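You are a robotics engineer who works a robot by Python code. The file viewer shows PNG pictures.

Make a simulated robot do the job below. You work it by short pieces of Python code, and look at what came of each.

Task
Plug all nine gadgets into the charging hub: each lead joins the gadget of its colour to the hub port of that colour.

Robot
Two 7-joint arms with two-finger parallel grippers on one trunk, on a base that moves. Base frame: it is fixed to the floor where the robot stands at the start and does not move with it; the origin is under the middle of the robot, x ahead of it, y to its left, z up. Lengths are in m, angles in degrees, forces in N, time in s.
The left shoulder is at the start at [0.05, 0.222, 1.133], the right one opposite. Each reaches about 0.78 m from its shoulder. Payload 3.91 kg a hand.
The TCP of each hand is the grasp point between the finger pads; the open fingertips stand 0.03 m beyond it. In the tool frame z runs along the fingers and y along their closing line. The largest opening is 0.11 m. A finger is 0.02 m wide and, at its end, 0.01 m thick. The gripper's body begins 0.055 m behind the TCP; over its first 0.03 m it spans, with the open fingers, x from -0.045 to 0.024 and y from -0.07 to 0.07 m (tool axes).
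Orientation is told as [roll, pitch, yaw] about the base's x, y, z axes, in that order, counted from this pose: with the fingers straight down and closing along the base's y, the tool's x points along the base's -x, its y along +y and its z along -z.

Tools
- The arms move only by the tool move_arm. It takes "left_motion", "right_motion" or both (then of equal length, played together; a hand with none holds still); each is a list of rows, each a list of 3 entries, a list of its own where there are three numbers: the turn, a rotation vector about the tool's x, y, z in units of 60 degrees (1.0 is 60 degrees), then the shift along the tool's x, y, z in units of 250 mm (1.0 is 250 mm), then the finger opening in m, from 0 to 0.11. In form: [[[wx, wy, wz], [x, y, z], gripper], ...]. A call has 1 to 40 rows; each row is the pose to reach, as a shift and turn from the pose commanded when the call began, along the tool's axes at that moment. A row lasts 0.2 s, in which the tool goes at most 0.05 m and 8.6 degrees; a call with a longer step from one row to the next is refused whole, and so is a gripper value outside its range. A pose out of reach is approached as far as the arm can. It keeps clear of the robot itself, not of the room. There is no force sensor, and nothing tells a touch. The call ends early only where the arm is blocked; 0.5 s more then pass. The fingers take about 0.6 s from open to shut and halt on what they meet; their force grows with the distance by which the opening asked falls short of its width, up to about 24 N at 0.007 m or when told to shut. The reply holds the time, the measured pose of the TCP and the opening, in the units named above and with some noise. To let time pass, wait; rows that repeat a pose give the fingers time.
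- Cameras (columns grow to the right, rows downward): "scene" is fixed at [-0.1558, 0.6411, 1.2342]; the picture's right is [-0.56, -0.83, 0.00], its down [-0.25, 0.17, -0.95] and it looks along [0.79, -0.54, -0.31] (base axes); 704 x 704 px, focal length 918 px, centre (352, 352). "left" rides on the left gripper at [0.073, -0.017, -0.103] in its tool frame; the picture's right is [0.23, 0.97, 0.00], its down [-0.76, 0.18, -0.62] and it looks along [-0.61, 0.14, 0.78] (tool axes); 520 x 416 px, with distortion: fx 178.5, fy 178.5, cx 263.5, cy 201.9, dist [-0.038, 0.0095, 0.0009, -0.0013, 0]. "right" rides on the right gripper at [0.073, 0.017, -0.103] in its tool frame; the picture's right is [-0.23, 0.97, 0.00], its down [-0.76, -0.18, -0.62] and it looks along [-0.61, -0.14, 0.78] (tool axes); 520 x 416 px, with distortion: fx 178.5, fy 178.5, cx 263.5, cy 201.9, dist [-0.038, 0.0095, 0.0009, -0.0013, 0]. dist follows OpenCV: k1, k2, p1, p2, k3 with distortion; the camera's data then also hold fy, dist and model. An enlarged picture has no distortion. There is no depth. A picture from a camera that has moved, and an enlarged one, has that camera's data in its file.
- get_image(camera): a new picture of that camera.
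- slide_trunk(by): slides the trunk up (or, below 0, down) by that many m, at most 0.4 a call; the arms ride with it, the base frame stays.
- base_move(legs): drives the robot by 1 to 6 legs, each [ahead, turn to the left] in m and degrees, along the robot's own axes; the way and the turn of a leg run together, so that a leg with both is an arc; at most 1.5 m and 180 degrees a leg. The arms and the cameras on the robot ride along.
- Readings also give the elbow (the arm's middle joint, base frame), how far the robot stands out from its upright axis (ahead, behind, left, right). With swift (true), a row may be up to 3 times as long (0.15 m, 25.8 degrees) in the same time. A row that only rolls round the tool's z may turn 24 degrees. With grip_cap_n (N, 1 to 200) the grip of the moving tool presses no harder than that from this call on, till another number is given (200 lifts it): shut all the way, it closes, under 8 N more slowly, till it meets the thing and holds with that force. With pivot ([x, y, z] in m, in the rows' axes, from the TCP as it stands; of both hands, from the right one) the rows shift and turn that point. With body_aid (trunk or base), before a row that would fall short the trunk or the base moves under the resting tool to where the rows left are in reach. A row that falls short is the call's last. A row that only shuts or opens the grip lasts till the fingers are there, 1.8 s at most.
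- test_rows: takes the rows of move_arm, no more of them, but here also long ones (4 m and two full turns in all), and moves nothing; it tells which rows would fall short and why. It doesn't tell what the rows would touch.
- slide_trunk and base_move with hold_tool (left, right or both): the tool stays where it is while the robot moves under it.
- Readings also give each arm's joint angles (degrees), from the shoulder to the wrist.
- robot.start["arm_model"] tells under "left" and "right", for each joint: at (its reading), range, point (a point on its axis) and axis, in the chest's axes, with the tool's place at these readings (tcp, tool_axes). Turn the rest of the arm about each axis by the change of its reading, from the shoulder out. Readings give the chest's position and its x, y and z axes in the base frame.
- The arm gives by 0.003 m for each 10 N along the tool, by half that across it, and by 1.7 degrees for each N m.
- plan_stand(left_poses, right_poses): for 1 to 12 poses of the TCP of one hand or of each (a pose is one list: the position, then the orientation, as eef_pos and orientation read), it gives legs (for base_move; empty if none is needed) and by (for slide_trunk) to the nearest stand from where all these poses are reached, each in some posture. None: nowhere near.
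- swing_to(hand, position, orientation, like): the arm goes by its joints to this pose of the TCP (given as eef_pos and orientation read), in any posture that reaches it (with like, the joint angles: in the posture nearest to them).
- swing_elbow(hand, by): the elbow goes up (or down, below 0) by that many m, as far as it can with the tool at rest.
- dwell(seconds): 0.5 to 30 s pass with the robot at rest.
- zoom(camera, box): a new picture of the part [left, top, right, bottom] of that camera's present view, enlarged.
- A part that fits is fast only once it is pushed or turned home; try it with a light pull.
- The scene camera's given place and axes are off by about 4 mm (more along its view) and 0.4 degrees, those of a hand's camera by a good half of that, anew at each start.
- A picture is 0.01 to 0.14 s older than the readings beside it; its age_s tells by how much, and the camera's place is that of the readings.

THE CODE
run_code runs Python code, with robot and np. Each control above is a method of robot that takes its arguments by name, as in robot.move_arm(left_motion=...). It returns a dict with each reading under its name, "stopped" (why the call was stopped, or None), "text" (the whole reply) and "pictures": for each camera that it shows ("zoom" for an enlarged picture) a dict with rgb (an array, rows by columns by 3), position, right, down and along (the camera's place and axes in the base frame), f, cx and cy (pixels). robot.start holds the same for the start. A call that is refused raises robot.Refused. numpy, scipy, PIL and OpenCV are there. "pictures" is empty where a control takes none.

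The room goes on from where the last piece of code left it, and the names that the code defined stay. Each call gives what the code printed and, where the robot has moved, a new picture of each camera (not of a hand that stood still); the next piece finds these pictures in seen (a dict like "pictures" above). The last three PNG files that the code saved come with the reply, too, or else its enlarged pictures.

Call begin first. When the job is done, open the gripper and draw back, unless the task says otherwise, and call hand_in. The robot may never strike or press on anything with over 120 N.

Request:
begin()

```text
The code runs in /workdir/runs/start0.
time_s: 0.0
left_eef_pos: [0.3804, 0.3698, 1.1801]
left_orientation: [0.0, 0.0, -0.1]
left_finger_gap: 0.1101
left_joint angles: [-12.4, 128.0, 28.6, 93.0, 128.1, -98.5, 19.9]
left_elbow: [0.1075, 0.4494, 1.3156]
right_eef_pos: [0.404, -0.009, 1.1172]
right_orientation: [0.0, -0.1, 0.0]
right_finger_gap: 0.11
right_joint angles: [103.7, 13.0, -73.7, 88.2, -76.5, 109.3, -100.6]
right_elbow: [0.3351, -0.2734, 1.2104]
trunk travel left (down, up): [-0.375, 0.107]
robot x, y, heading: [-0.0001, 0.0026, 0.0]
stands out: [0.448, 0.293, 0.522, 0.334]
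chest position: [-0.0003, 0.0001, 1.133]
chest axes: [[1.0, 0.0, 0.0], [0.0, 1.0, 0.0], [0.0, 0.0, 1.0]]
at 0 s; pictures: scene, right, left
```

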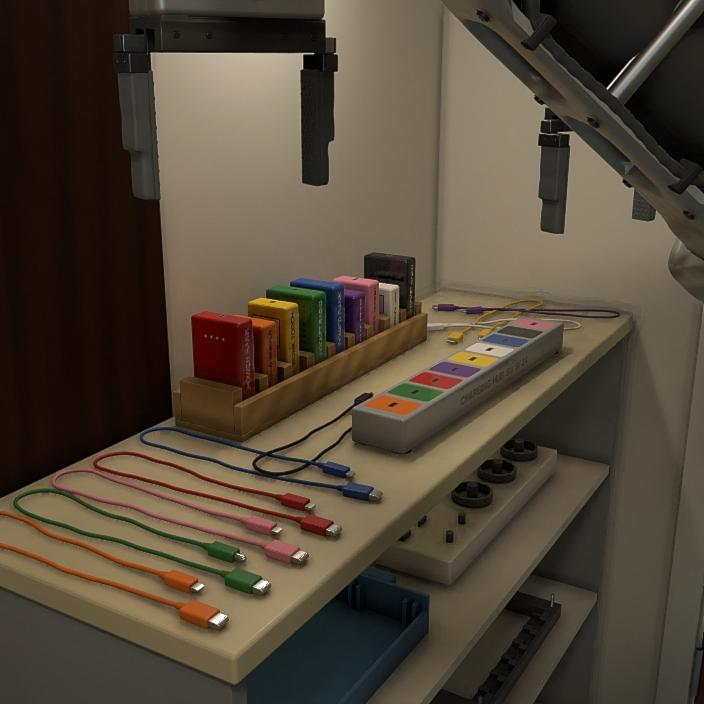

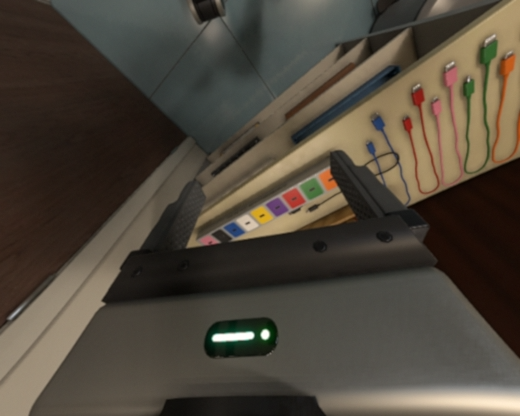

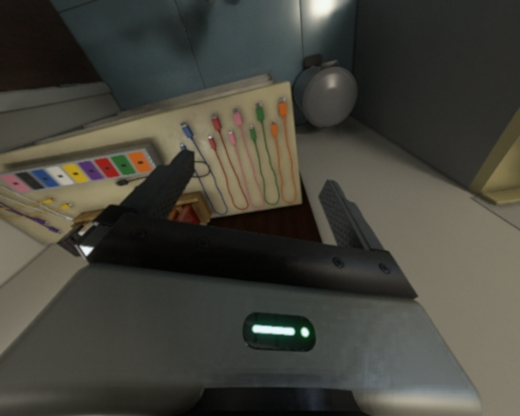

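```python
import json, time
print({k:v for k,v in robot.start.items() if k not in ('pictures','text')})
for c,p in robot.start['pictures'].items():
    print(c,{k:v for k,v in p.items() if k!='rgb'})
from PIL import Image
def save(rgb,name):
    Image.fromarray(np.asarray(rgb).astype(np.uint8)).save(name)
r=robot.zoom(camera='scene',box=[160,230,440,510]); save(r['pictures']['zoom']['rgb'],'z1.png')
print({k:v for k,v in r['pictures']['zoom'].items() if k!='rgb'}, r['pictures']['zoom']['rgb'].shape)
print(r['text'])
r=robot.zoom(camera='scene',box=[390,230,650,490]); save(r['pictures']['zoom']['rgb'],'z2.png')
r=robot.zoom(camera='scene',box=[130,400,400,670]); save(r['pictures']['zoom']['rgb'],'z3.png')
```

```text
{'stopped': None, 'time_s': 0.0, 'left_eef_pos': [0.3804, 0.3698, 1.1801], 'left_orientation': [0.0, 0.0, -0.1], 'left_finger_gap': 0.1101, 'left_joint angles': [-12.4, 128.0, 28.6, 93.0, 128.1, -98.5, 19.9], 'left_elbow': [0.1075, 0.4494, 1.3156], 'right_eef_pos': [0.404, -0.009, 1.1172], 'right_orientation': [0.0, -0.1, 0.0], 'right_finger_gap': 0.11, 'right_joint angles': [103.7, 13.0, -73.7, 88.2, -76.5, 109.3, -100.6], 'right_elbow': [0.3351, -0.2734, 1.2104], 'trunk travel left (down, up)': [-0.375, 0.107], 'robot x, y, heading': [-0.0001, 0.0026, 0.0], 'stands out': [0.448, 0.293, 0.522, 0.334], 'chest position': [-0.0003, 0.0001, 1.133], 'chest axes': [[1.0, 0.0, 0.0], [0.0, 1.0, 0.0], [0.0, 0.0, 1.0]], 'arm_model': {'left': {'at': [-12.4, 128.01, 28.58, 93.03, 128.07, -98.46, 19.87], 'range': [[-66.0, 170.0], [-23.0, 147.0], [-147.0, 147.0], [2.0, 144.0], [-164.0, 164.0], [-115.0, 115.0], [-172.0, 172.0]], 'point': [[0.05, 0.1578, 0.0], [0.05, 0.2222, 0.0], [0.0618, 0.2926, 0.0537], [0.1081, 0.4508, 0.1826], [0.1975, 0.4353, 0.2084], [0.3797, 0.3695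, 0.2373], [0.3797, 0.3696, 0.1823]], 'axis': [[0.0, -1.0, 0.0], [0.9767, 0.0, -0.2148], [-0.1323, -0.7879, -0.6015], [0.3186, 0.5408, -0.7785], [-0.9303, 0.3358, -0.1475], [-0.3394, -0.9406, -0.0003], [-0.0004, -0.0002, 1.0]], 'slides': [False, False, False, False, False, False, False], 'tcp': [0.3798, 0.3696, 0.0473], 'tool_axes': [[-1.0, -0.0005, -0.0004], [-0.0005, 1.0, 0.0002], [0.0004, 0.0002, -1.0]]}, 'right': {'at': [103.67, 13.01, -73.69, 88.18, -76.52, 109.34, -100.6], 'range': [[-66.0, 170.0], [-23.0, 147.0], [-147.0, 147.0], [2.0, 144.0], [-164.0, 164.0], [-115.0, 115.0], [-172.0, 172.0]], 'point': [[0.05, -0.1578, 0.0], [0.05, -0.2222, 0.0], [0.1345, -0.2423, 0.0206], [0.3346, -0.2705, 0.075], [0.3695, -0.1901, 0.1099], [0.4035, -0.0085, 0.1748], [0.4034, -0.0085, 0.1198]], 'axis': [[0.0, -1.0, 0.0], [0.2363, 0.0, -0.9717], [0.9467, -0.2251, 0.2303], [-0.2883, -0.2737, 0.9176], [0.1736, 0.9275, 0.3312], [-0.9829, 0.1839, 0.0002], [-0.0001, 0.0001, -1.0]], 'slides': [False, False, False, False, False, False, False], 'tcp': [0.4034, -0.0085, -0.0152], 'tool_axes': [[-1.0, 0.0001, 0.0001], [0.0001, 1.0, 0.0001], [-0.0001, 0.0001, -1.0]]}}}
scene {'position': array([-0.1558,  0.6411,  1.2342]), 'right': array([-0.5624, -0.8269,  0.    ]), 'down': array([-0.253 ,  0.1721, -0.952 ]), 'along': array([ 0.7872, -0.5354, -0.306 ]), 'f': 918.4, 'cx': 352.0, 'cy': 352.0, 'age_s': 0.021}
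right {'position': array([0.331 , 0.008 , 1.2201]), 'right': array([2.270e-01, 9.739e-01, 2.000e-04]), 'down': array([ 0.7622, -0.1778,  0.6225]), 'along': array([ 0.6063, -0.1411, -0.7826]), 'f': 178.5, 'cx': 263.5, 'cy': 201.9, 'fy': 178.5, 'dist': array([-0.038 ,  0.0095,  0.0009, -0.0013,  0.    ]), 'model': 'radial', 'age_s': 0.021}
left {'position': array([0.306 , 0.3515, 1.2828]), 'right': array([-2.275e-01,  9.738e-01, -3.000e-04]), 'down': array([0.7618, 0.1781, 0.6228]), 'along': array([ 0.6066,  0.1415, -0.7824]), 'f': 178.5, 'cx': 263.5, 'cy': 201.9, 'fy': 178.5, 'dist': array([-0.038 ,  0.0095,  0.0009, -0.0013,  0.    ]), 'model': 'radial', 'age_s': 0.014}
{'position': array([-0.1558,  0.6411,  1.2342]), 'right': array([-0.5624, -0.8269,  0.    ]), 'down': array([-0.253 ,  0.1721, -0.952 ]), 'along': array([ 0.7872, -0.5354, -0.306 ]), 'f': 2309.2, 'cx': 482.7, 'cy': 306.7, 'age_s': 0.021} (704, 704, 3)
2.51 times; it has an f, cx and cy of its own
at 0 s; pictures: z1.png, z2.png, z3.png
```

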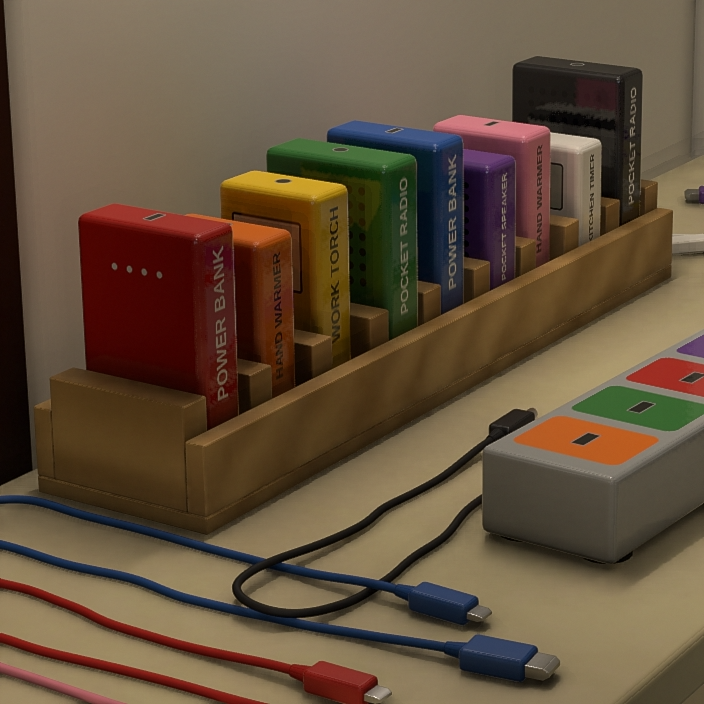

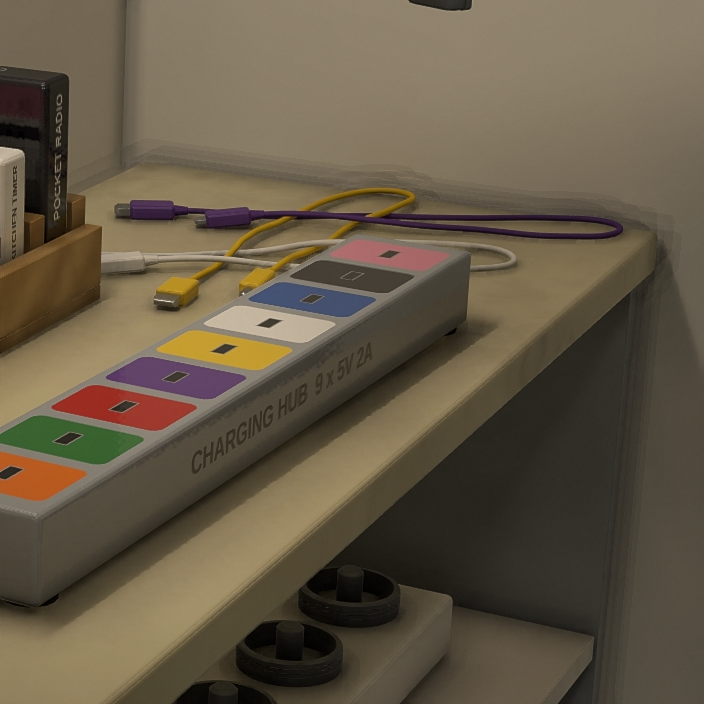

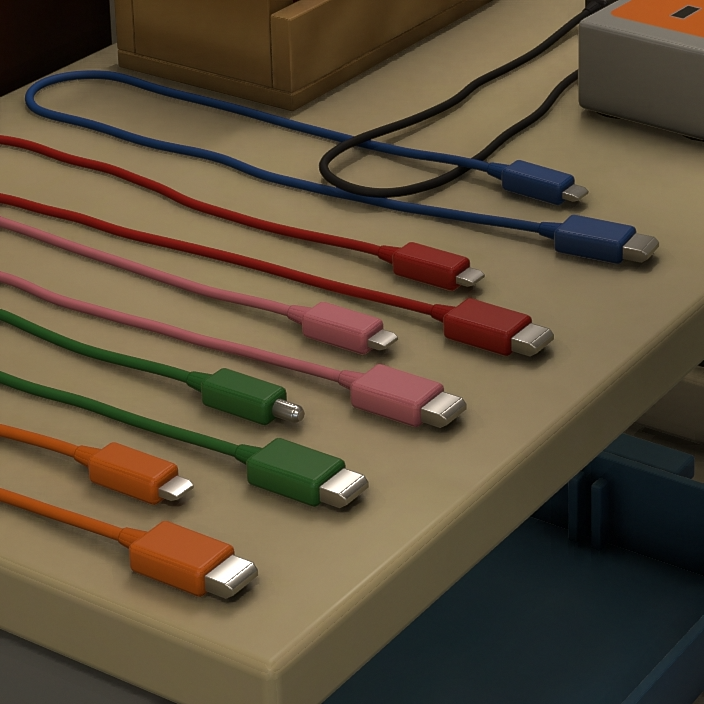

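```python
import cv2, os, pickle
from scipy.spatial.transform import Rotation as Rot
from scipy.optimize import least_squares
np.set_printoptions(precision=4,suppress=True,linewidth=160)
R0=np.array([[-1,0,0],[0,1,0],[0,0,-1.]])
def ori2R(o): return Rot.from_euler('xyz',o,degrees=True).as_matrix()@R0
def R2ori(R): return Rot.from_matrix(R@R0.T).as_euler('xyz',degrees=True)
def ray(p,uv):
    u,v=uv
    if 'dist' in p and p.get('dist') is not None:
        K=np.array([[p['f'],0,p['cx']],[0,p.get('fy',p['f']),p['cy']],[0,0,1]])
        xy=cv2.undistortPointsIter(np.array([[[u,v]]],float),K,np.array(p['dist']),None,None,(3,100,1e-9))[0,0]
    else: xy=np.array([(u-p['cx'])/p['f'],(v-p['cy'])/p['f']])
    d=xy[0]*np.array(p['right'])+xy[1]*np.array(p['down'])+np.array(p['along'])
    return np.array(p['position']),d/np.linalg.norm(d)
def tri(obs):
    A=np.zeros((3,3));b=np.zeros(3);rs=[ray(p,uv) for p,uv in obs]
    for o,d in rs:
        M=np.eye(3)-np.outer(d,d);A+=M;b+=M@o
    X=np.linalg.solve(A,b)
    return X,[round(1000*np.linalg.norm(np.cross(X-o,d)),2) for o,d in rs]
def onz(p,uv,z):
    o,d=ray(p,uv); return o+d*(z-o[2])/d[2]
S=robot.start['pictures']
print('orange A',tri([(S['scene'],(203,613)),(S['left'],(283,109)),(S['right'],(508,64))]))
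print('blue A',tri([(S['scene'],(358,491)),(S['left'],(187,131)),(S['right'],(378,123))]))
print('hub green',tri([(S['scene'],(414,392)),(S['left'],(123,165)),(S['right'],(312,189))]))
print('hub blue',tri([(S['scene'],(505,340)),(S['left'],(45,178)),(S['right'],(234,229))]))
for n,uv in dict(cornerFL=(238,680),cornerFR=(633,318),cornerBR=(440,291),back=(0,497),left=(0,585),purpA=(446,307),purpB=(474,310),yelA=(455,339),white=(436,327),blk=(363,399),rackFL=(242,442),rackBL=(175,425),rackFR=(427,340)).items():
    print(n,onz(S['scene'],uv,0.85))
print([m for m in dir(robot) if not m.startswith('_')])
```

```text
orange A (array([0.3969, 0.4074, 0.8462]), [np.float64(8.25), np.float64(20.65), np.float64(25.38)])
blue A (array([0.4716, 0.2066, 0.8552]), [np.float64(0.93), np.float64(1.0), np.float64(0.1)])
hub green (array([0.575 , 0.0624, 0.8907]), [np.float64(0.93), np.float64(1.2), np.float64(0.36)])
hub blue (array([ 0.6601, -0.1501,  0.8906]), [np.float64(0.31), np.float64(1.02), np.float64(0.9)])
cornerFL [0.3002 0.4203 0.85  ]
cornerFR [ 0.7303 -0.4867  0.85  ]
cornerBR [ 1.0313 -0.3497  0.85  ]
back [0.6549 0.48   0.85  ]
left [0.5028 0.5184 0.85  ]
purpA [ 0.9434 -0.2899  0.85  ]
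purpB [ 0.9041 -0.3149  0.85  ]
yelA [ 0.8    -0.1871  0.85  ]
white [ 0.8629 -0.2035  0.85  ]
blk [0.6755 0.06   0.85  ]
rackFL [0.6426 0.2375 0.85  ]
rackBL [0.7255 0.2763 0.85  ]
rackFR [ 0.8187 -0.1509  0.85  ]
['Refused', 'start']
at 0 s; pictures: none, as the robot has not moved
```

```python
r=robot.get_image(camera='left'); print(r.keys()); print(r['text'])
P=[];O=[];C=[]
for i in range(8):
    r=robot.dwell(seconds=0.5); P.append(r['left_eef_pos']+r['right_eef_pos']);O.append(r['left_orientation']+r['right_orientation'])
print(r['text'])
print(np.array(P),np.array(O))
for i in range(6):
    r=robot.zoom(camera='left',box=[160,60,330,230]); z=r['pictures']['zoom']; print(z['position'],z['along'],z['right'],z['f'],z['cx'],z['cy'],z['rgb'].shape)
save(z['rgb'],'z1.png')
r=robot.zoom(camera='right',box=[180,150,350,260]); z=r['pictures']['zoom'];print(z['f'],z['cx'],z['cy'],z['rgb'].shape,r['text']); save(z['rgb'],'z2.png')
r=robot.zoom(camera='scene',box=[170,560,270,660]); z=r['pictures']['zoom'];print(z['f'],z['cx'],z['cy'],z['rgb'].shape,r['text']); save(z['rgb'],'z3.png')
```

```text
dict_keys(['stopped', 'text', 'taken', 'pictures'])
taken
time_s: 4.1
left_eef_pos: [0.3804, 0.3698, 1.1801]
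left_orientation: [0.0, 0.0, -0.1]
left_finger_gap: 0.1101
left_joint angles: [-12.4, 128.0, 28.6, 93.0, 128.1, -98.5, 19.9]
left_elbow: [0.1075, 0.4494, 1.3156]
right_eef_pos: [0.404, -0.009, 1.1172]
right_orientation: [0.0, -0.1, 0.0]
right_finger_gap: 0.11
right_joint angles: [103.7, 13.0, -73.7, 88.2, -76.5, 109.3, -100.6]
right_elbow: [0.3351, -0.2734, 1.2104]
trunk travel left (down, up): [-0.375, 0.107]
robot x, y, heading: [-0.0001, 0.0026, 0.0]
stands out: [0.448, 0.293, 0.522, 0.334]
chest position: [-0.0003, 0.0001, 1.133]
chest axes: [[1.0, 0.0, 0.0], [0.0, 1.0, 0.0], [0.0, 0.0, 1.0]]
[[ 0.3804  0.3697  1.1801  0.404  -0.009   1.1171]
 [ 0.3804  0.3698  1.1801  0.404  -0.009   1.1172]
 [ 0.3804  0.3698  1.1801  0.404  -0.009   1.1172]
 [ 0.3804  0.3698  1.1801  0.404  -0.009   1.1172]
 [ 0.3804  0.3698  1.1801  0.404  -0.009   1.1172]
 [ 0.3804  0.3698  1.1801  0.404  -0.009   1.1172]
 [ 0.3804  0.3698  1.1801  0.404  -0.009   1.1172]
 [ 0.3804  0.3698  1.1801  0.404  -0.009   1.1172]] [[ 0.   0.  -0.1  0.  -0.1  0. ]
 [ 0.   0.  -0.1  0.  -0.1  0. ]
 [ 0.   0.  -0.1  0.  -0.1  0. ]
 [ 0.   0.  -0.1  0.  -0.1  0. ]
 [ 0.   0.  -0.1  0.  -0.1  0. ]
 [ 0.   0.  -0.1  0.  -0.1  0. ]
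 [ 0.   0.  -0.1  0.  -0.1  0. ]
 [ 0.   0.  -0.1  0.  -0.1  0. ]]
[0.306  0.3515 1.2828] [ 0.6066  0.1414 -0.7823] [-0.2275  0.9738 -0.0003] 426.7 305.1 349.5 (417, 520, 3)
[0.306  0.3515 1.2828] [ 0.6066  0.1414 -0.7823] [-0.2275  0.9738 -0.0003] 426.7 305.1 349.5 (417, 520, 3)
[0.306  0.3515 1.2828] [ 0.6066  0.1414 -0.7823] [-0.2275  0.9738 -0.0003] 426.7 305.1 349.5 (417, 520, 3)
[0.306  0.3515 1.2828] [ 0.6066  0.1414 -0.7823] [-0.2275  0.9738 -0.0003] 426.7 305.1 349.5 (417, 520, 3)
[0.306  0.3515 1.2828] [ 0.6066  0.1414 -0.7823] [-0.2275  0.9738 -0.0003] 426.7 305.1 349.5 (417, 520, 3)
[0.306  0.3515 1.2828] [ 0.6066  0.1414 -0.7823] [-0.2275  0.9738 -0.0003] 426.7 305.1 349.5 (417, 520, 3)
539.7 254.7 199.3 (417, 520, 3) 3.02 times; it has an f, cx and cy of its own
6465.7 1281.3 -1464.3 (704, 704, 3) 7.04 times; it has an f, cx and cy of its own
at 4 s; pictures: scene, z1.png, z2.png, z3.png
```

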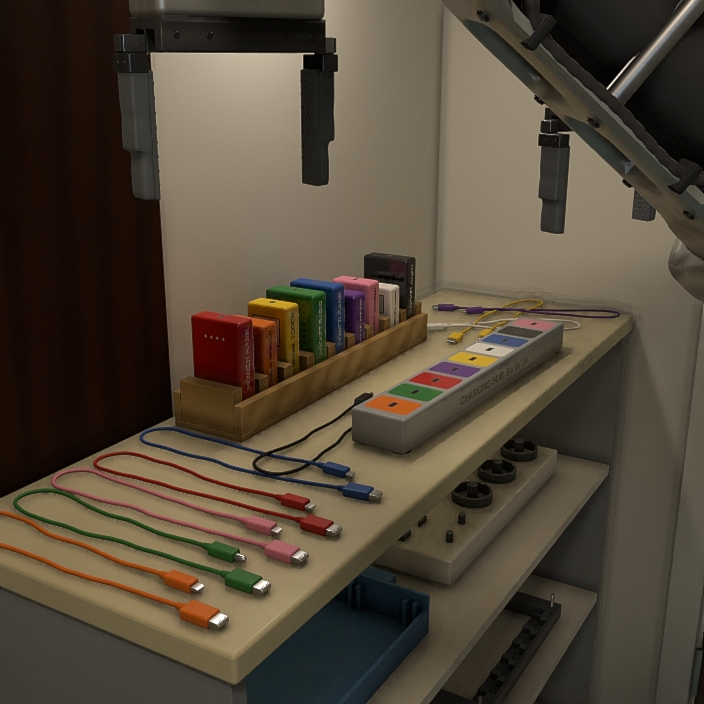

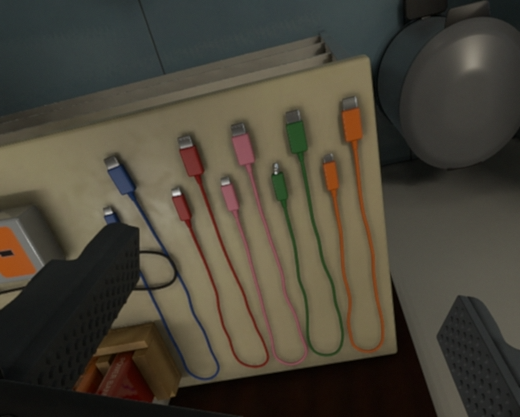

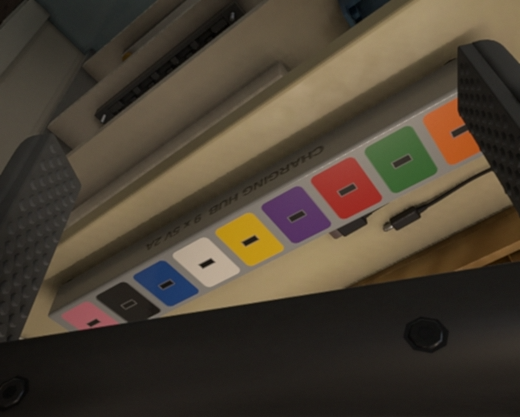

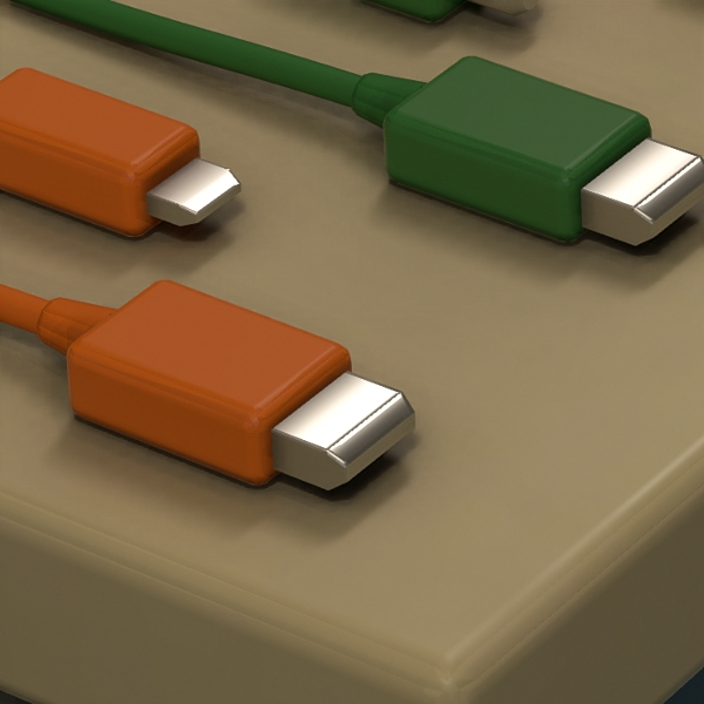

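```python
ST={'r':robot.dwell(seconds=0.5)}
GRIP={'left':0.11,'right':0.11}
def meas(h):
    r=ST['r']; return np.array(r[h+'_eef_pos'],float),ori2R(r[h+'_orientation'])
def upd(r):
    if 'left_eef_pos' in r: ST['r']=r
    if r.get('stopped'): print('STOPPED:',r['stopped'])
    return r
def mkrows(p0,R0_,wps,g,dl=0.03,da=7.0,ease=True):
    rows=[];pa,Ra=p0,R0_
    for (pb,Rb) in wps:
        rv=Rot.from_matrix(Ra.T@Rb).as_rotvec()
        n=int(max(1,np.ceil(np.linalg.norm(pb-pa)/dl),np.ceil(np.degrees(np.linalg.norm(rv))/da)))
        for i in range(1,n+1):
            s=i/n
            rows.append((pa+(pb-pa)*s,Ra@Rot.from_rotvec(rv*s).as_matrix()))
        pa,Ra=pb,Rb
    return rows
def relrows(p0,R0_,poses,g):
    return [[(np.degrees(Rot.from_matrix(R0_.T@R).as_rotvec())/60).tolist(),(R0_.T@(p-p0)/0.25).tolist(),float(g)] for p,R in poses]
def path(h,wps,g=None,dl=0.03,da=7.0,hold=1,**kw):
    if g is not None: GRIP[h]=g
    p0,Rr=meas(h)
    poses=mkrows(p0,Rr,[(np.array(p,float),R) for p,R in wps],GRIP[h],dl,da)
    poses+= [poses[-1]]*hold
    while poses:
        ch,poses=poses[:40],poses[40:]
        r=upd(robot.move_arm(**{h+'_motion':relrows(p0,Rr,ch,GRIP[h])},**kw))
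        if r.get('stopped'): print(r['text']); break
        p0,Rr=ch[-1]
    p,R=meas(h); pt,Rt=wps[-1]
    e=(p-np.array(pt))*1000; ea=np.degrees(np.linalg.norm(Rot.from_matrix(Rt.T@R).as_rotvec()))
    if np.linalg.norm(e)>1.5 or ea>0.8: print(h,'err mm',e.round(1),'deg',round(ea,2))
    return r
def move(h,p,R=None,**kw):
    if R is None: R=meas(h)[1]
    return path(h,[(np.array(p,float),R)],**kw)
def test(h,wps,start=None):
    p0,Rr=meas(h)
    r=robot.test_rows(**{h+'_motion':relrows(p0,Rr,[(np.array(p,float),R) for p,R in wps],GRIP[h])})
    return r['text']
TH=np.radians(24.0)
def Rz(a): return Rot.from_euler('z',a,degrees=True).as_matrix()
def tool(yaw,pitch,roll=0): return ori2R([roll,pitch,yaw])
# pitch>0 : fingers lean back toward the robot ; pitch<0 : fingers lean ahead
print(tool(0,45)[:,2],tool(0,-45)[:,2])
print(test('right',[([0.56,0.0,1.12],tool(24,15))]))
r=move('right',[0.56,0.0,1.12],tool(24,15)); print(r['text']); print(r['pictures'].keys())
```

```text
[-0.7071  0.     -0.7071] [ 0.7071  0.     -0.7071]
right hand would fall short: row 1 (row 1: joint 6 at its end (1 is at the shoulder); short by 0.038 m and 7.0 degrees; no clear posture reaches the last pose from here; it does with the base 0.1 m ahead and 0.0 to the left; it does with the tool turned by [12.0, -27.0, 0.0] degrees about the base axes; with body_aid the robot looks for a place from which the rows are in reach)
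right err mm [-36.8  -0.5   0.7] deg 6.37
time_s: 6.4
left_eef_pos: [0.3803, 0.3701, 1.1796]
left_orientation: [0.0, 0.0, 0.0]
left_finger_gap: 0.1101
left_joint angles: [-12.4, 127.8, 28.5, 93.3, 127.9, -98.2, 20.0]
left_elbow: [0.1075, 0.4494, 1.3156]
right_eef_pos: [0.5232, -0.0005, 1.1207]
right_orientation: [-0.7, 11.6, 18.5]
right_finger_gap: 0.11
right_joint angles: [110.5, -17.6, -105.9, 13.0, -61.9, 115.7, -166.7]
right_elbow: [0.3118, -0.1104, 1.2279]
right hand out of reach, approached as far as the arm can: row 5 (row 5: joint 6 at its end (1 is at the shoulder); short by 0.01 m and 2.0 degrees)
right joints allow a turn about the tool's z of: [340.0, 0.0]
trunk travel left (down, up): [-0.375, 0.107]
robot x, y, heading: [-0.0001, 0.0026, 0.0]
stands out: [0.611, 0.293, 0.523, 0.293]
chest position: [-0.0001, -0.0009, 1.1353]
chest axes: [[1.0, 0.0, 0.0001], [0.0, 1.0, -0.0001], [-0.0001, 0.0001, 1.0]]
dict_keys([])
at 6 s; pictures: scene, right
```

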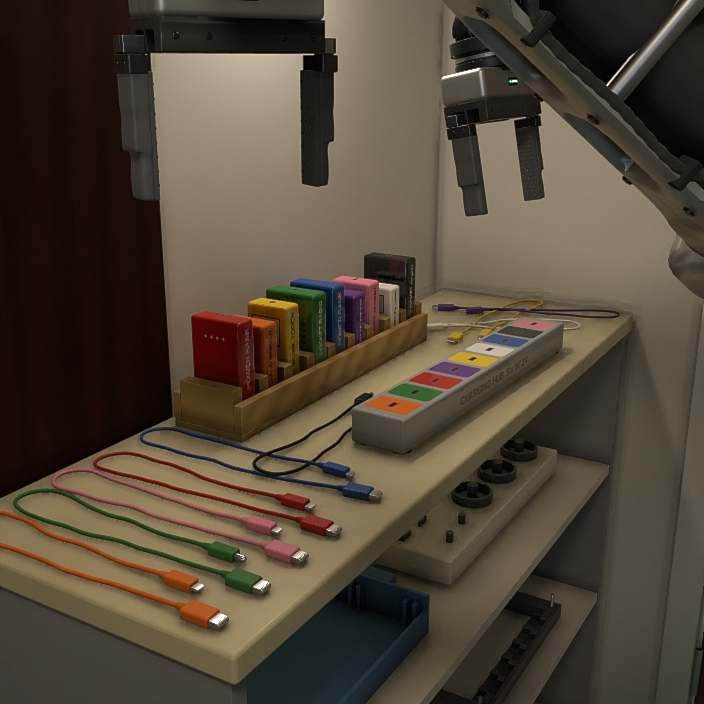

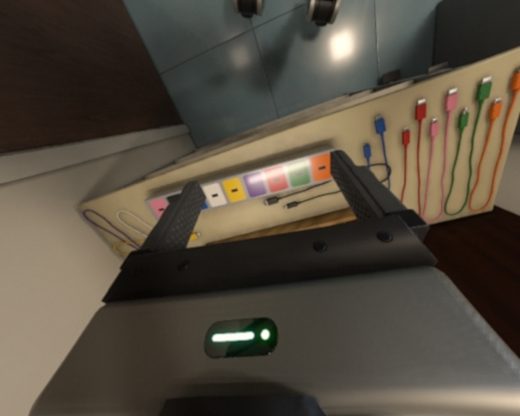

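```python
AM=robot.start['arm_model']
def rotm(a,t):
    a=a/np.linalg.norm(a);K=np.array([[0,-a[2],a[1]],[a[2],0,-a[0]],[-a[1],a[0],0]]);return np.eye(3)+np.sin(t)*K+(1-np.cos(t))*K@K
def fk(h,q,full=False):
    m=AM[h];R=np.eye(3);t=np.zeros(3);pts=[];axs=[]
    for i in range(7):
        a=np.array(m['axis'][i]);p=np.array(m['point'][i])
        pts.append(R@p+t);axs.append(R@a)
        Ri=rotm(a,np.radians(q[i]-m['at'][i]))
        t=R@(p-Ri@p)+t;R=R@Ri
    P=R@np.array(m['tcp'])+t;Rt=R@np.array(m['tool_axes']).T
    return (P,Rt,np.array(pts),np.array(axs)) if full else (P,Rt)
r=ST['r']
for h in ('left','right'):
    P,R=fk(h,r[h+'_joint angles']);print(P+np.array(r['chest position']),R2ori(R),meas(h)[0],r[h+'_orientation'])
    print(fk(h,[0]*7,True))
r=move('right',[0.40,-0.15,1.15],tool(0,-20)); print(r['text'])
save(robot.get_image(camera='right')['pictures']['right']['rgb'],'a.png')
print(test('right',[([0.33,-0.25,1.15],tool(-70,-35))]))
```

```text
[0.3799 0.3688 1.1809] [-0.0278 -0.1157  0.0661] [0.3803 0.3701 1.1796] [0.0, 0.0, 0.0]
(array([ 0.0499,  0.2223, -0.7757]), array([[-1.    ,  0.0001, -0.0002],
       [ 0.0001,  1.    ,  0.0002],
       [ 0.0002,  0.0002, -1.    ]]), array([[ 0.05  ,  0.1578,  0.    ],
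       [ 0.05  ,  0.2222,  0.    ],
       [ 0.05  ,  0.2222, -0.0893],
       [ 0.07  ,  0.2222, -0.2976],
       [ 0.0499,  0.2222, -0.3898],
       [ 0.0499,  0.2222, -0.5857],
       [ 0.0498,  0.2223, -0.6407]]), array([[ 0.    , -1.    ,  0.    ],
       [ 1.    ,  0.    , -0.0001],
       [ 0.    , -0.0001,  1.    ],
       [-0.    , -1.    , -0.    ],
       [ 0.0001, -0.0001,  1.    ],
       [-0.0001, -1.    , -0.0001],
       [ 0.0002, -0.0002,  1.    ]]))
[ 0.5228 -0.0012  1.1204] [-0.6132 11.6905 18.4666] [ 0.5232 -0.0005  1.1207] [-0.7, 11.6, 18.5]
(array([ 0.0499, -0.2222, -0.7756]), array([[-1.    ,  0.0004, -0.0001],
       [ 0.0004,  1.    ,  0.0001],
       [ 0.0001,  0.0001, -1.    ]]), array([[ 0.05  , -0.1578,  0.    ],
       [ 0.05  , -0.2222,  0.    ],
       [ 0.05  , -0.2222, -0.0893],
       [ 0.07  , -0.2221, -0.2976],
       [ 0.05  , -0.2221, -0.3898],
       [ 0.0499, -0.2221, -0.5856],
       [ 0.0499, -0.2222, -0.6406]]), array([[ 0.    , -1.    ,  0.    ],
       [-1.    ,  0.    ,  0.    ],
       [ 0.    ,  0.    , -1.    ],
       [-0.0001, -1.    , -0.    ],
       [-0.    ,  0.    , -1.    ],
       [-0.0002, -1.    , -0.    ],
       [-0.0001,  0.0001, -1.    ]]))
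right err mm [-0.3  0.9 -1.7] deg 0.0
time_s: 8.7
left_eef_pos: [0.3806, 0.37, 1.1799]
left_orientation: [0.0, 0.0, -0.1]
left_finger_gap: 0.1101
left_joint angles: [-12.4, 128.0, 28.6, 93.1, 128.1, -98.4, 19.9]
left_elbow: [0.1075, 0.4494, 1.3156]
right_eef_pos: [0.3997, -0.1491, 1.1483]
right_orientation: [0.0, -20.0, 0.0]
right_finger_gap: 0.11
right_joint angles: [141.6, 41.6, -110.7, 114.4, -68.3, 81.9, -113.0]
right_elbow: [0.2016, -0.4068, 1.3138]
right joints allow a turn about the tool's z of: [300.0, -60.0]
trunk travel left (down, up): [-0.375, 0.107]
robot x, y, heading: [-0.0001, 0.0026, 0.0]
stands out: [0.425, 0.293, 0.522, 0.473]
chest position: [0.0007, -0.0014, 1.1328]
chest axes: [[1.0, 0.0, -0.0002], [0.0, 1.0, -0.0002], [0.0002, 0.0002, 1.0]]
every row is in reach
at 9 s; pictures: scene, right, a.png
```

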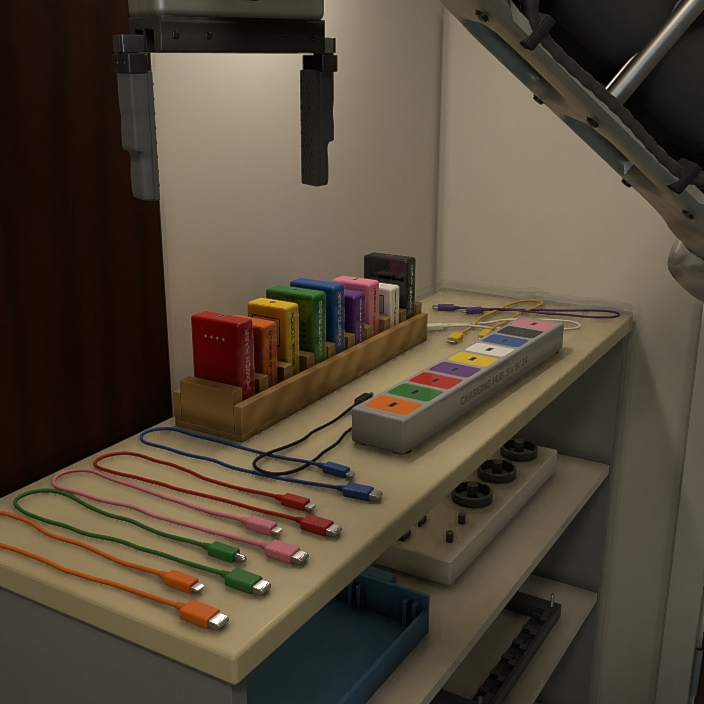

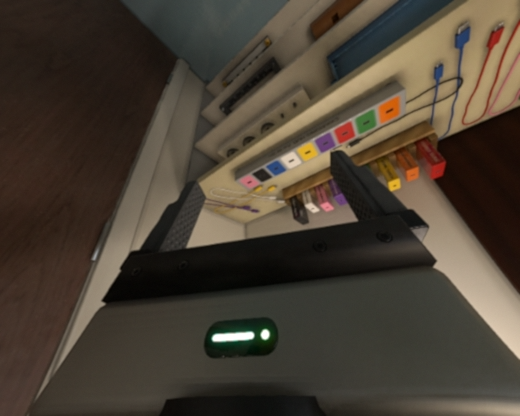

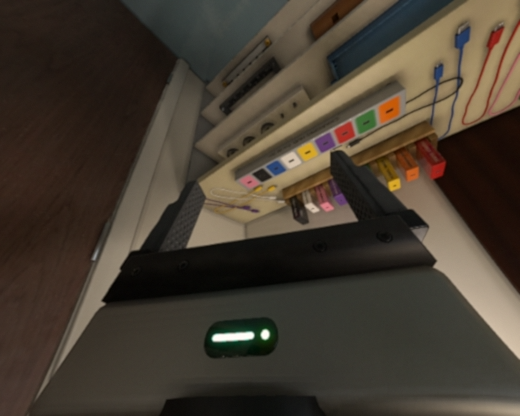

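```python
r=move('right',[0.30,-0.22,1.15],tool(-80,-10)); print(r['text'])
pa=robot.get_image(camera='right')['pictures']['right']
save(cv2.resize(pa['rgb'],None,fx=2,fy=2,interpolation=cv2.INTER_CUBIC),'a.png')
print(test('left',[([0.33,0.37,1.18],tool(70,-5))]))
r=move('left',[0.33,0.37,1.18],tool(70,-5)); print(r['text'])
pb=robot.get_image(camera='left')['pictures']['left']
save(cv2.resize(pb['rgb'],None,fx=2,fy=2,interpolation=cv2.INTER_CUBIC),'b.png')
```

```text
right err mm [ 0.5 -2.   1.6] deg 0.44
time_s: 11.6
left_eef_pos: [0.3803, 0.3699, 1.18]
left_orientation: [0.0, 0.0, -0.1]
left_finger_gap: 0.1101
left_joint angles: [-12.4, 128.0, 28.6, 93.0, 128.1, -98.4, 19.9]
left_elbow: [0.1075, 0.4494, 1.3156]
right_eef_pos: [0.3005, -0.222, 1.1516]
right_orientation: [-0.3, -9.8, -80.2]
right_finger_gap: 0.11
right_joint angles: [153.4, 50.1, -117.6, 121.5, -51.5, 100.1, -38.0]
right_elbow: [0.15, -0.4396, 1.3092]
right joints allow a turn about the tool's z of: [220.0, -140.0]
trunk travel left (down, up): [-0.375, 0.107]
robot x, y, heading: [-0.0001, 0.0026, 0.0]
stands out: [0.425, 0.293, 0.522, 0.507]
chest position: [0.0004, -0.0015, 1.1325]
chest axes: [[1.0, 0.0, 0.0001], [0.0, 1.0, -0.0001], [-0.0001, 0.0001, 1.0]]
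every row is in reach
time_s: 14.3
left_eef_pos: [0.329, 0.3705, 1.1796]
left_orientation: [0.1, -5.0, 70.3]
left_finger_gap: 0.1101
left_joint angles: [5.9, 133.3, 11.4, 105.9, 131.4, -92.7, 89.3]
left_elbow: [0.0479, 0.434, 1.3406]
right_eef_pos: [0.3009, -0.2217, 1.1517]
right_orientation: [-0.1, -9.7, -80.0]
right_finger_gap: 0.11
right_joint angles: [153.4, 49.9, -117.6, 121.4, -51.5, 100.1, -38.2]
right_elbow: [0.15, -0.4396, 1.3092]
left joints allow a turn about the tool's z of: [270.0, -90.0]
trunk travel left (down, up): [-0.375, 0.107]
robot x, y, heading: [-0.0001, 0.0026, 0.0]
stands out: [0.399, 0.293, 0.508, 0.507]
chest position: [0.0006, -0.0016, 1.1325]
chest axes: [[1.0, 0.0, -0.0001], [0.0, 1.0, 0.0], [0.0001, 0.0, 1.0]]
at 14 s; pictures: scene, right, left, a.png, b.png
```

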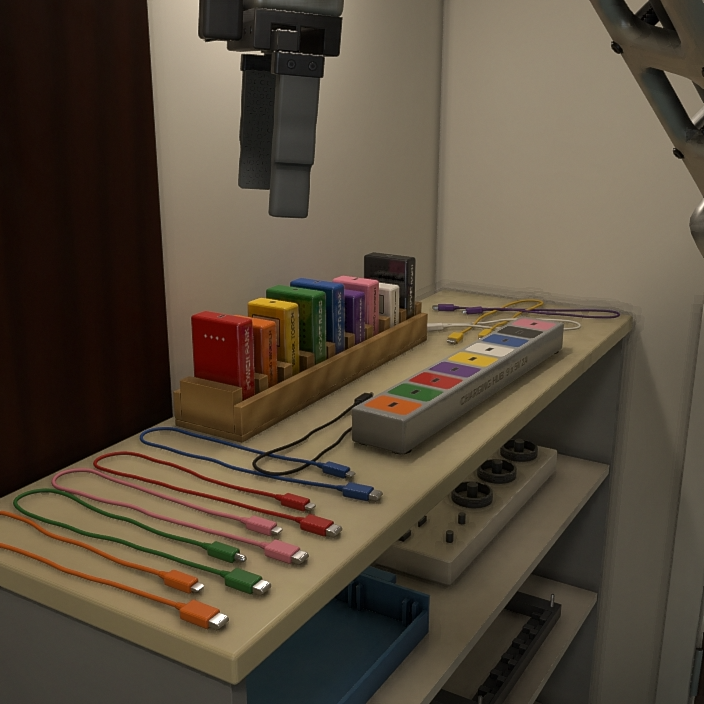

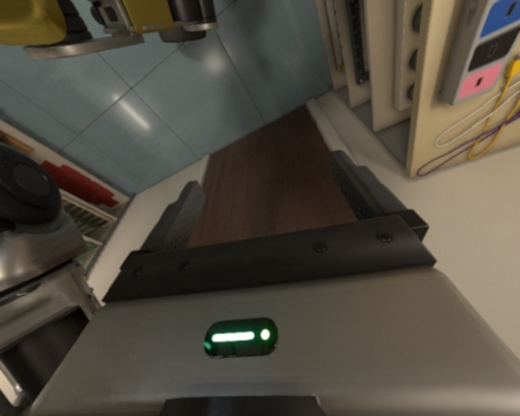

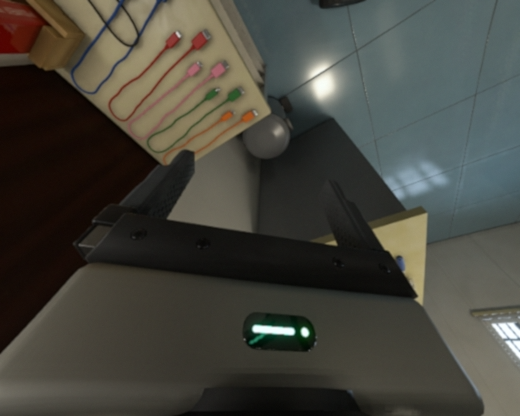

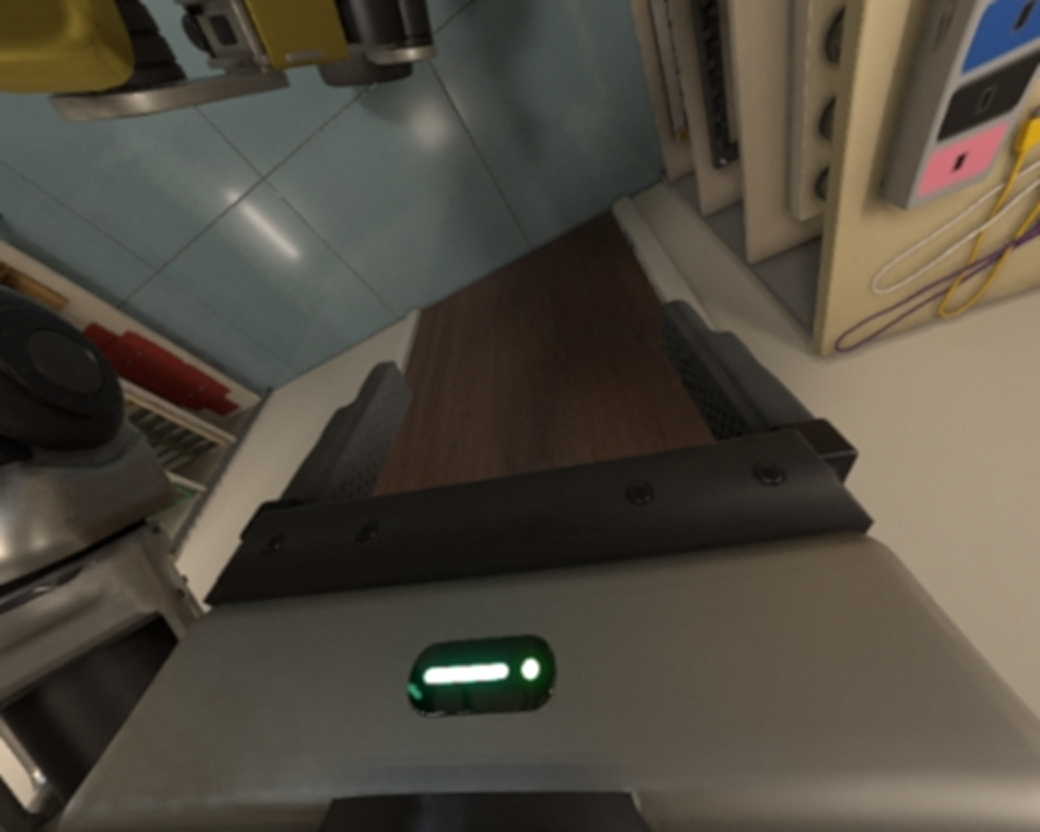

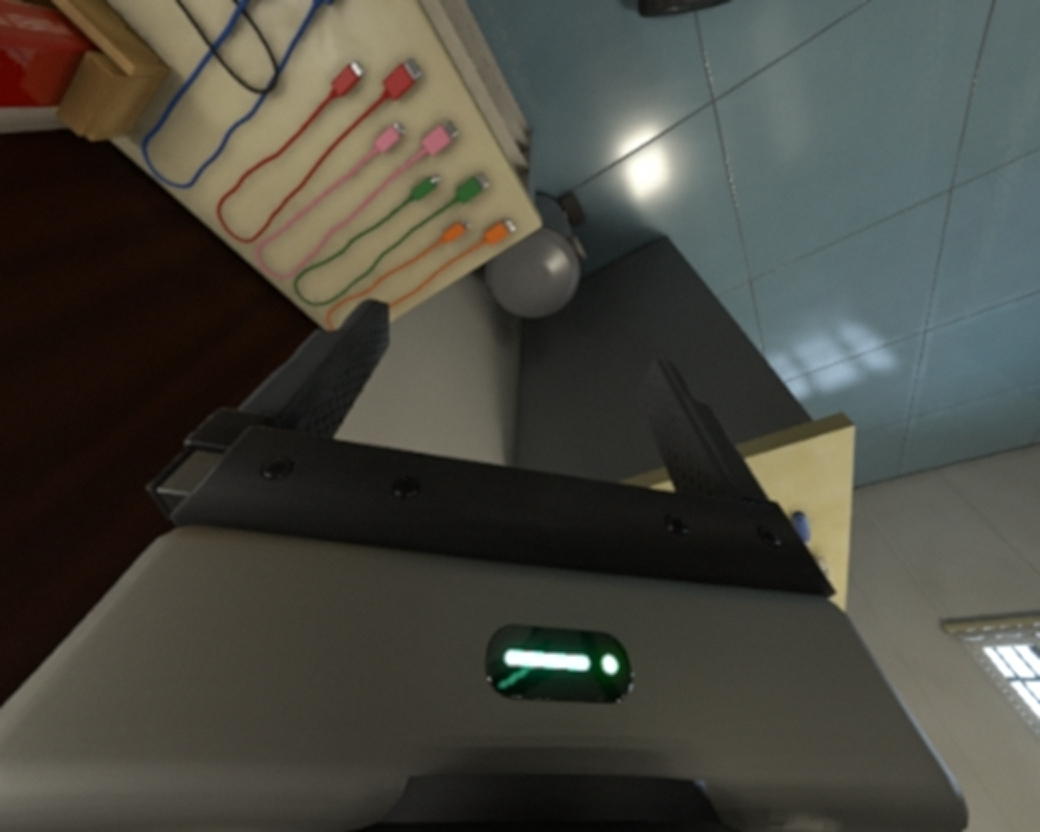

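```python
def T(p,a=24.0):
    return (Rz(-a)@np.array(p))
for n,(p,uv,z) in dict(doorR=(pa,(615/2,210/2),0),doorL=(pa,(420/2,310/2),0),cornerBack=(pa,(272/2,390/2),0),shelfFloorR=(pa,(665/2,178/2),0),topFR=(pa,(822/2,355/2),0.85),topfront=(pa,(862/2,20/2),0.85),topright=(pa,(1030/2,290/2),0.85),
   topFL=(pb,(542/2,226/2),0.85),topfr2=(pb,(420/2,5/2),0.85),topBL=(pb,(335/2,338/2),0.85),topB2=(pb,(110/2,145/2),0.85),cab=(pb,(667/2,236/2),0),cabtop=(pb,(853/2,425/2),0.85),bin=(pb,(575/2,205/2),0),wheel=(pb,(685/2,14/2),0.05),wheelR=(pa,(380/2,80/2),0.05),
   tile1=(pb,(714/2,100/2),0),tile2=(pb,(952/2,190/2),0)).items():
    X=onz(p,uv,z);print(n,X,T(X))
```

```text
doorR [ 0.6118 -0.5816  0.    ] [ 0.3224 -0.7802  0.    ]
doorL [-0.1237 -0.9086  0.    ] [-0.4825 -0.7797  0.    ]
cornerBack [-0.9598 -1.2878  0.    ] [-1.4006 -0.7861  0.    ]
shelfFloorR [ 0.7584 -0.4947  0.    ] [ 0.4916 -0.7604  0.    ]
topFR [ 0.74   -0.4946  0.85  ] [ 0.4749 -0.7528  0.85  ]
topfront [ 0.5754 -0.1435  0.85  ] [ 0.4673 -0.3651  0.85  ]
topright [ 0.9637 -0.4008  0.85  ] [ 0.7174 -0.7581  0.85  ]
topFL [0.3228 0.4158 0.85  ] [0.464  0.2485 0.85  ]
topfr2 [0.406  0.2331 0.85  ] [0.4657 0.0479 0.85  ]
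topBL [0.6301 0.5319 0.85  ] [0.792  0.2296 0.85  ]
topB2 [0.7502 0.2859 0.85  ] [ 0.8016 -0.044   0.85  ]
cab [-0.087   0.7476  0.    ] [0.2245 0.7183 0.    ]
cabtop [-0.191   0.7943  0.85  ] [0.1486 0.8033 0.85  ]
bin [0.2231 0.6182 0.    ] [0.4552 0.4741 0.    ]
wheel [-0.0443  0.2174  0.05  ] [0.048  0.2166 0.05  ]
wheelR [-0.026 -0.213  0.05 ] [-0.1104 -0.184   0.05  ]
tile1 [-0.1665  0.3904  0.    ] [0.0067 0.4244 0.    ]
tile2 [-0.9667  0.6911  0.    ] [-0.602   1.0245  0.    ]
at 14 s; pictures: none, as the robot has not moved
```

```python
A0=24.0
RT=Rz(A0)
def W(p): return RT@np.array(p,float)
def TT(p): return RT.T@np.array(p,float)
def tl(yaw,pitch,roll=0): return tool(yaw+A0,pitch,roll)
def stand():
    x,y,hd=ST['r']['robot x, y, heading']; q=TT([x,y,0]); return np.array([q[0],q[1],hd-A0])
r=move('right',[0.36,-0.2,1.12],tool(0,-15))
r=move('left',[0.36,0.22,1.12],tool(0,-15)); print(r['text'])
r=upd(robot.slide_trunk(by=0.07))
r=upd(robot.base_move(legs=[[0,-18],[0.175,0],[0,42]])); print(r['text']); print(stand())
```

```text
left err mm [-0.7 -1.6  3.2] deg 0.26
time_s: 19.9
left_eef_pos: [0.3593, 0.2184, 1.1232]
left_orientation: [0.2, -14.9, -0.2]
left_finger_gap: 0.1101
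left_joint angles: [-12.4, 135.3, 36.6, 123.4, 124.2, -70.0, 52.0]
left_elbow: [0.1132, 0.4241, 1.3479]
right_eef_pos: [0.3598, -0.2, 1.1187]
right_orientation: [-0.3, -15.3, -0.1]
right_finger_gap: 0.11
right_joint angles: [137.3, 54.8, -106.4, 123.9, -69.5, 88.9, -113.7]
right_elbow: [0.1848, -0.4553, 1.2686]
left joints allow a turn about the tool's z of: [230.0, -130.0]
trunk travel left (down, up): [-0.375, 0.107]
robot x, y, heading: [-0.0001, 0.0026, 0.0]
stands out: [0.388, 0.293, 0.495, 0.519]
chest position: [0.0006, -0.0017, 1.1332]
chest axes: [[1.0, 0.0, -0.0001], [0.0, 1.0, 0.0002], [0.0001, -0.0002, 1.0]]
time_s: 25.9
left_eef_pos: [0.4023, 0.2921, 1.1914]
left_orientation: [-0.1, -15.3, 24.2]
left_finger_gap: 0.1101
left_joint angles: [-11.9, 134.9, 36.4, 123.6, 124.1, -70.0, 52.2]
left_elbow: [0.0906, 0.3823, 1.4103]
right_eef_pos: [0.5728, -0.0888, 1.1899]
right_orientation: [-0.1, -15.3, 23.9]
right_finger_gap: 0.11
right_joint angles: [138.5, 54.6, -107.5, 123.6, -69.0, 88.5, -114.1]
right_elbow: [0.5085, -0.3961, 1.3394]
trunk travel left (down, up): [-0.444, 0.038]
robot x, y, heading: [0.1655, -0.0536, 23.9]
stands out: [0.388, 0.293, 0.497, 0.519]
chest position: [0.1641, -0.0535, 1.2027]
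chest axes: [[0.9135, 0.4069, 0.0], [-0.4069, 0.9135, 0.0002], [0.0001, -0.0002, 1.0]]
[ 0.1294 -0.1163 -0.1   ]
at 26 s; pictures: scene, right, left
```

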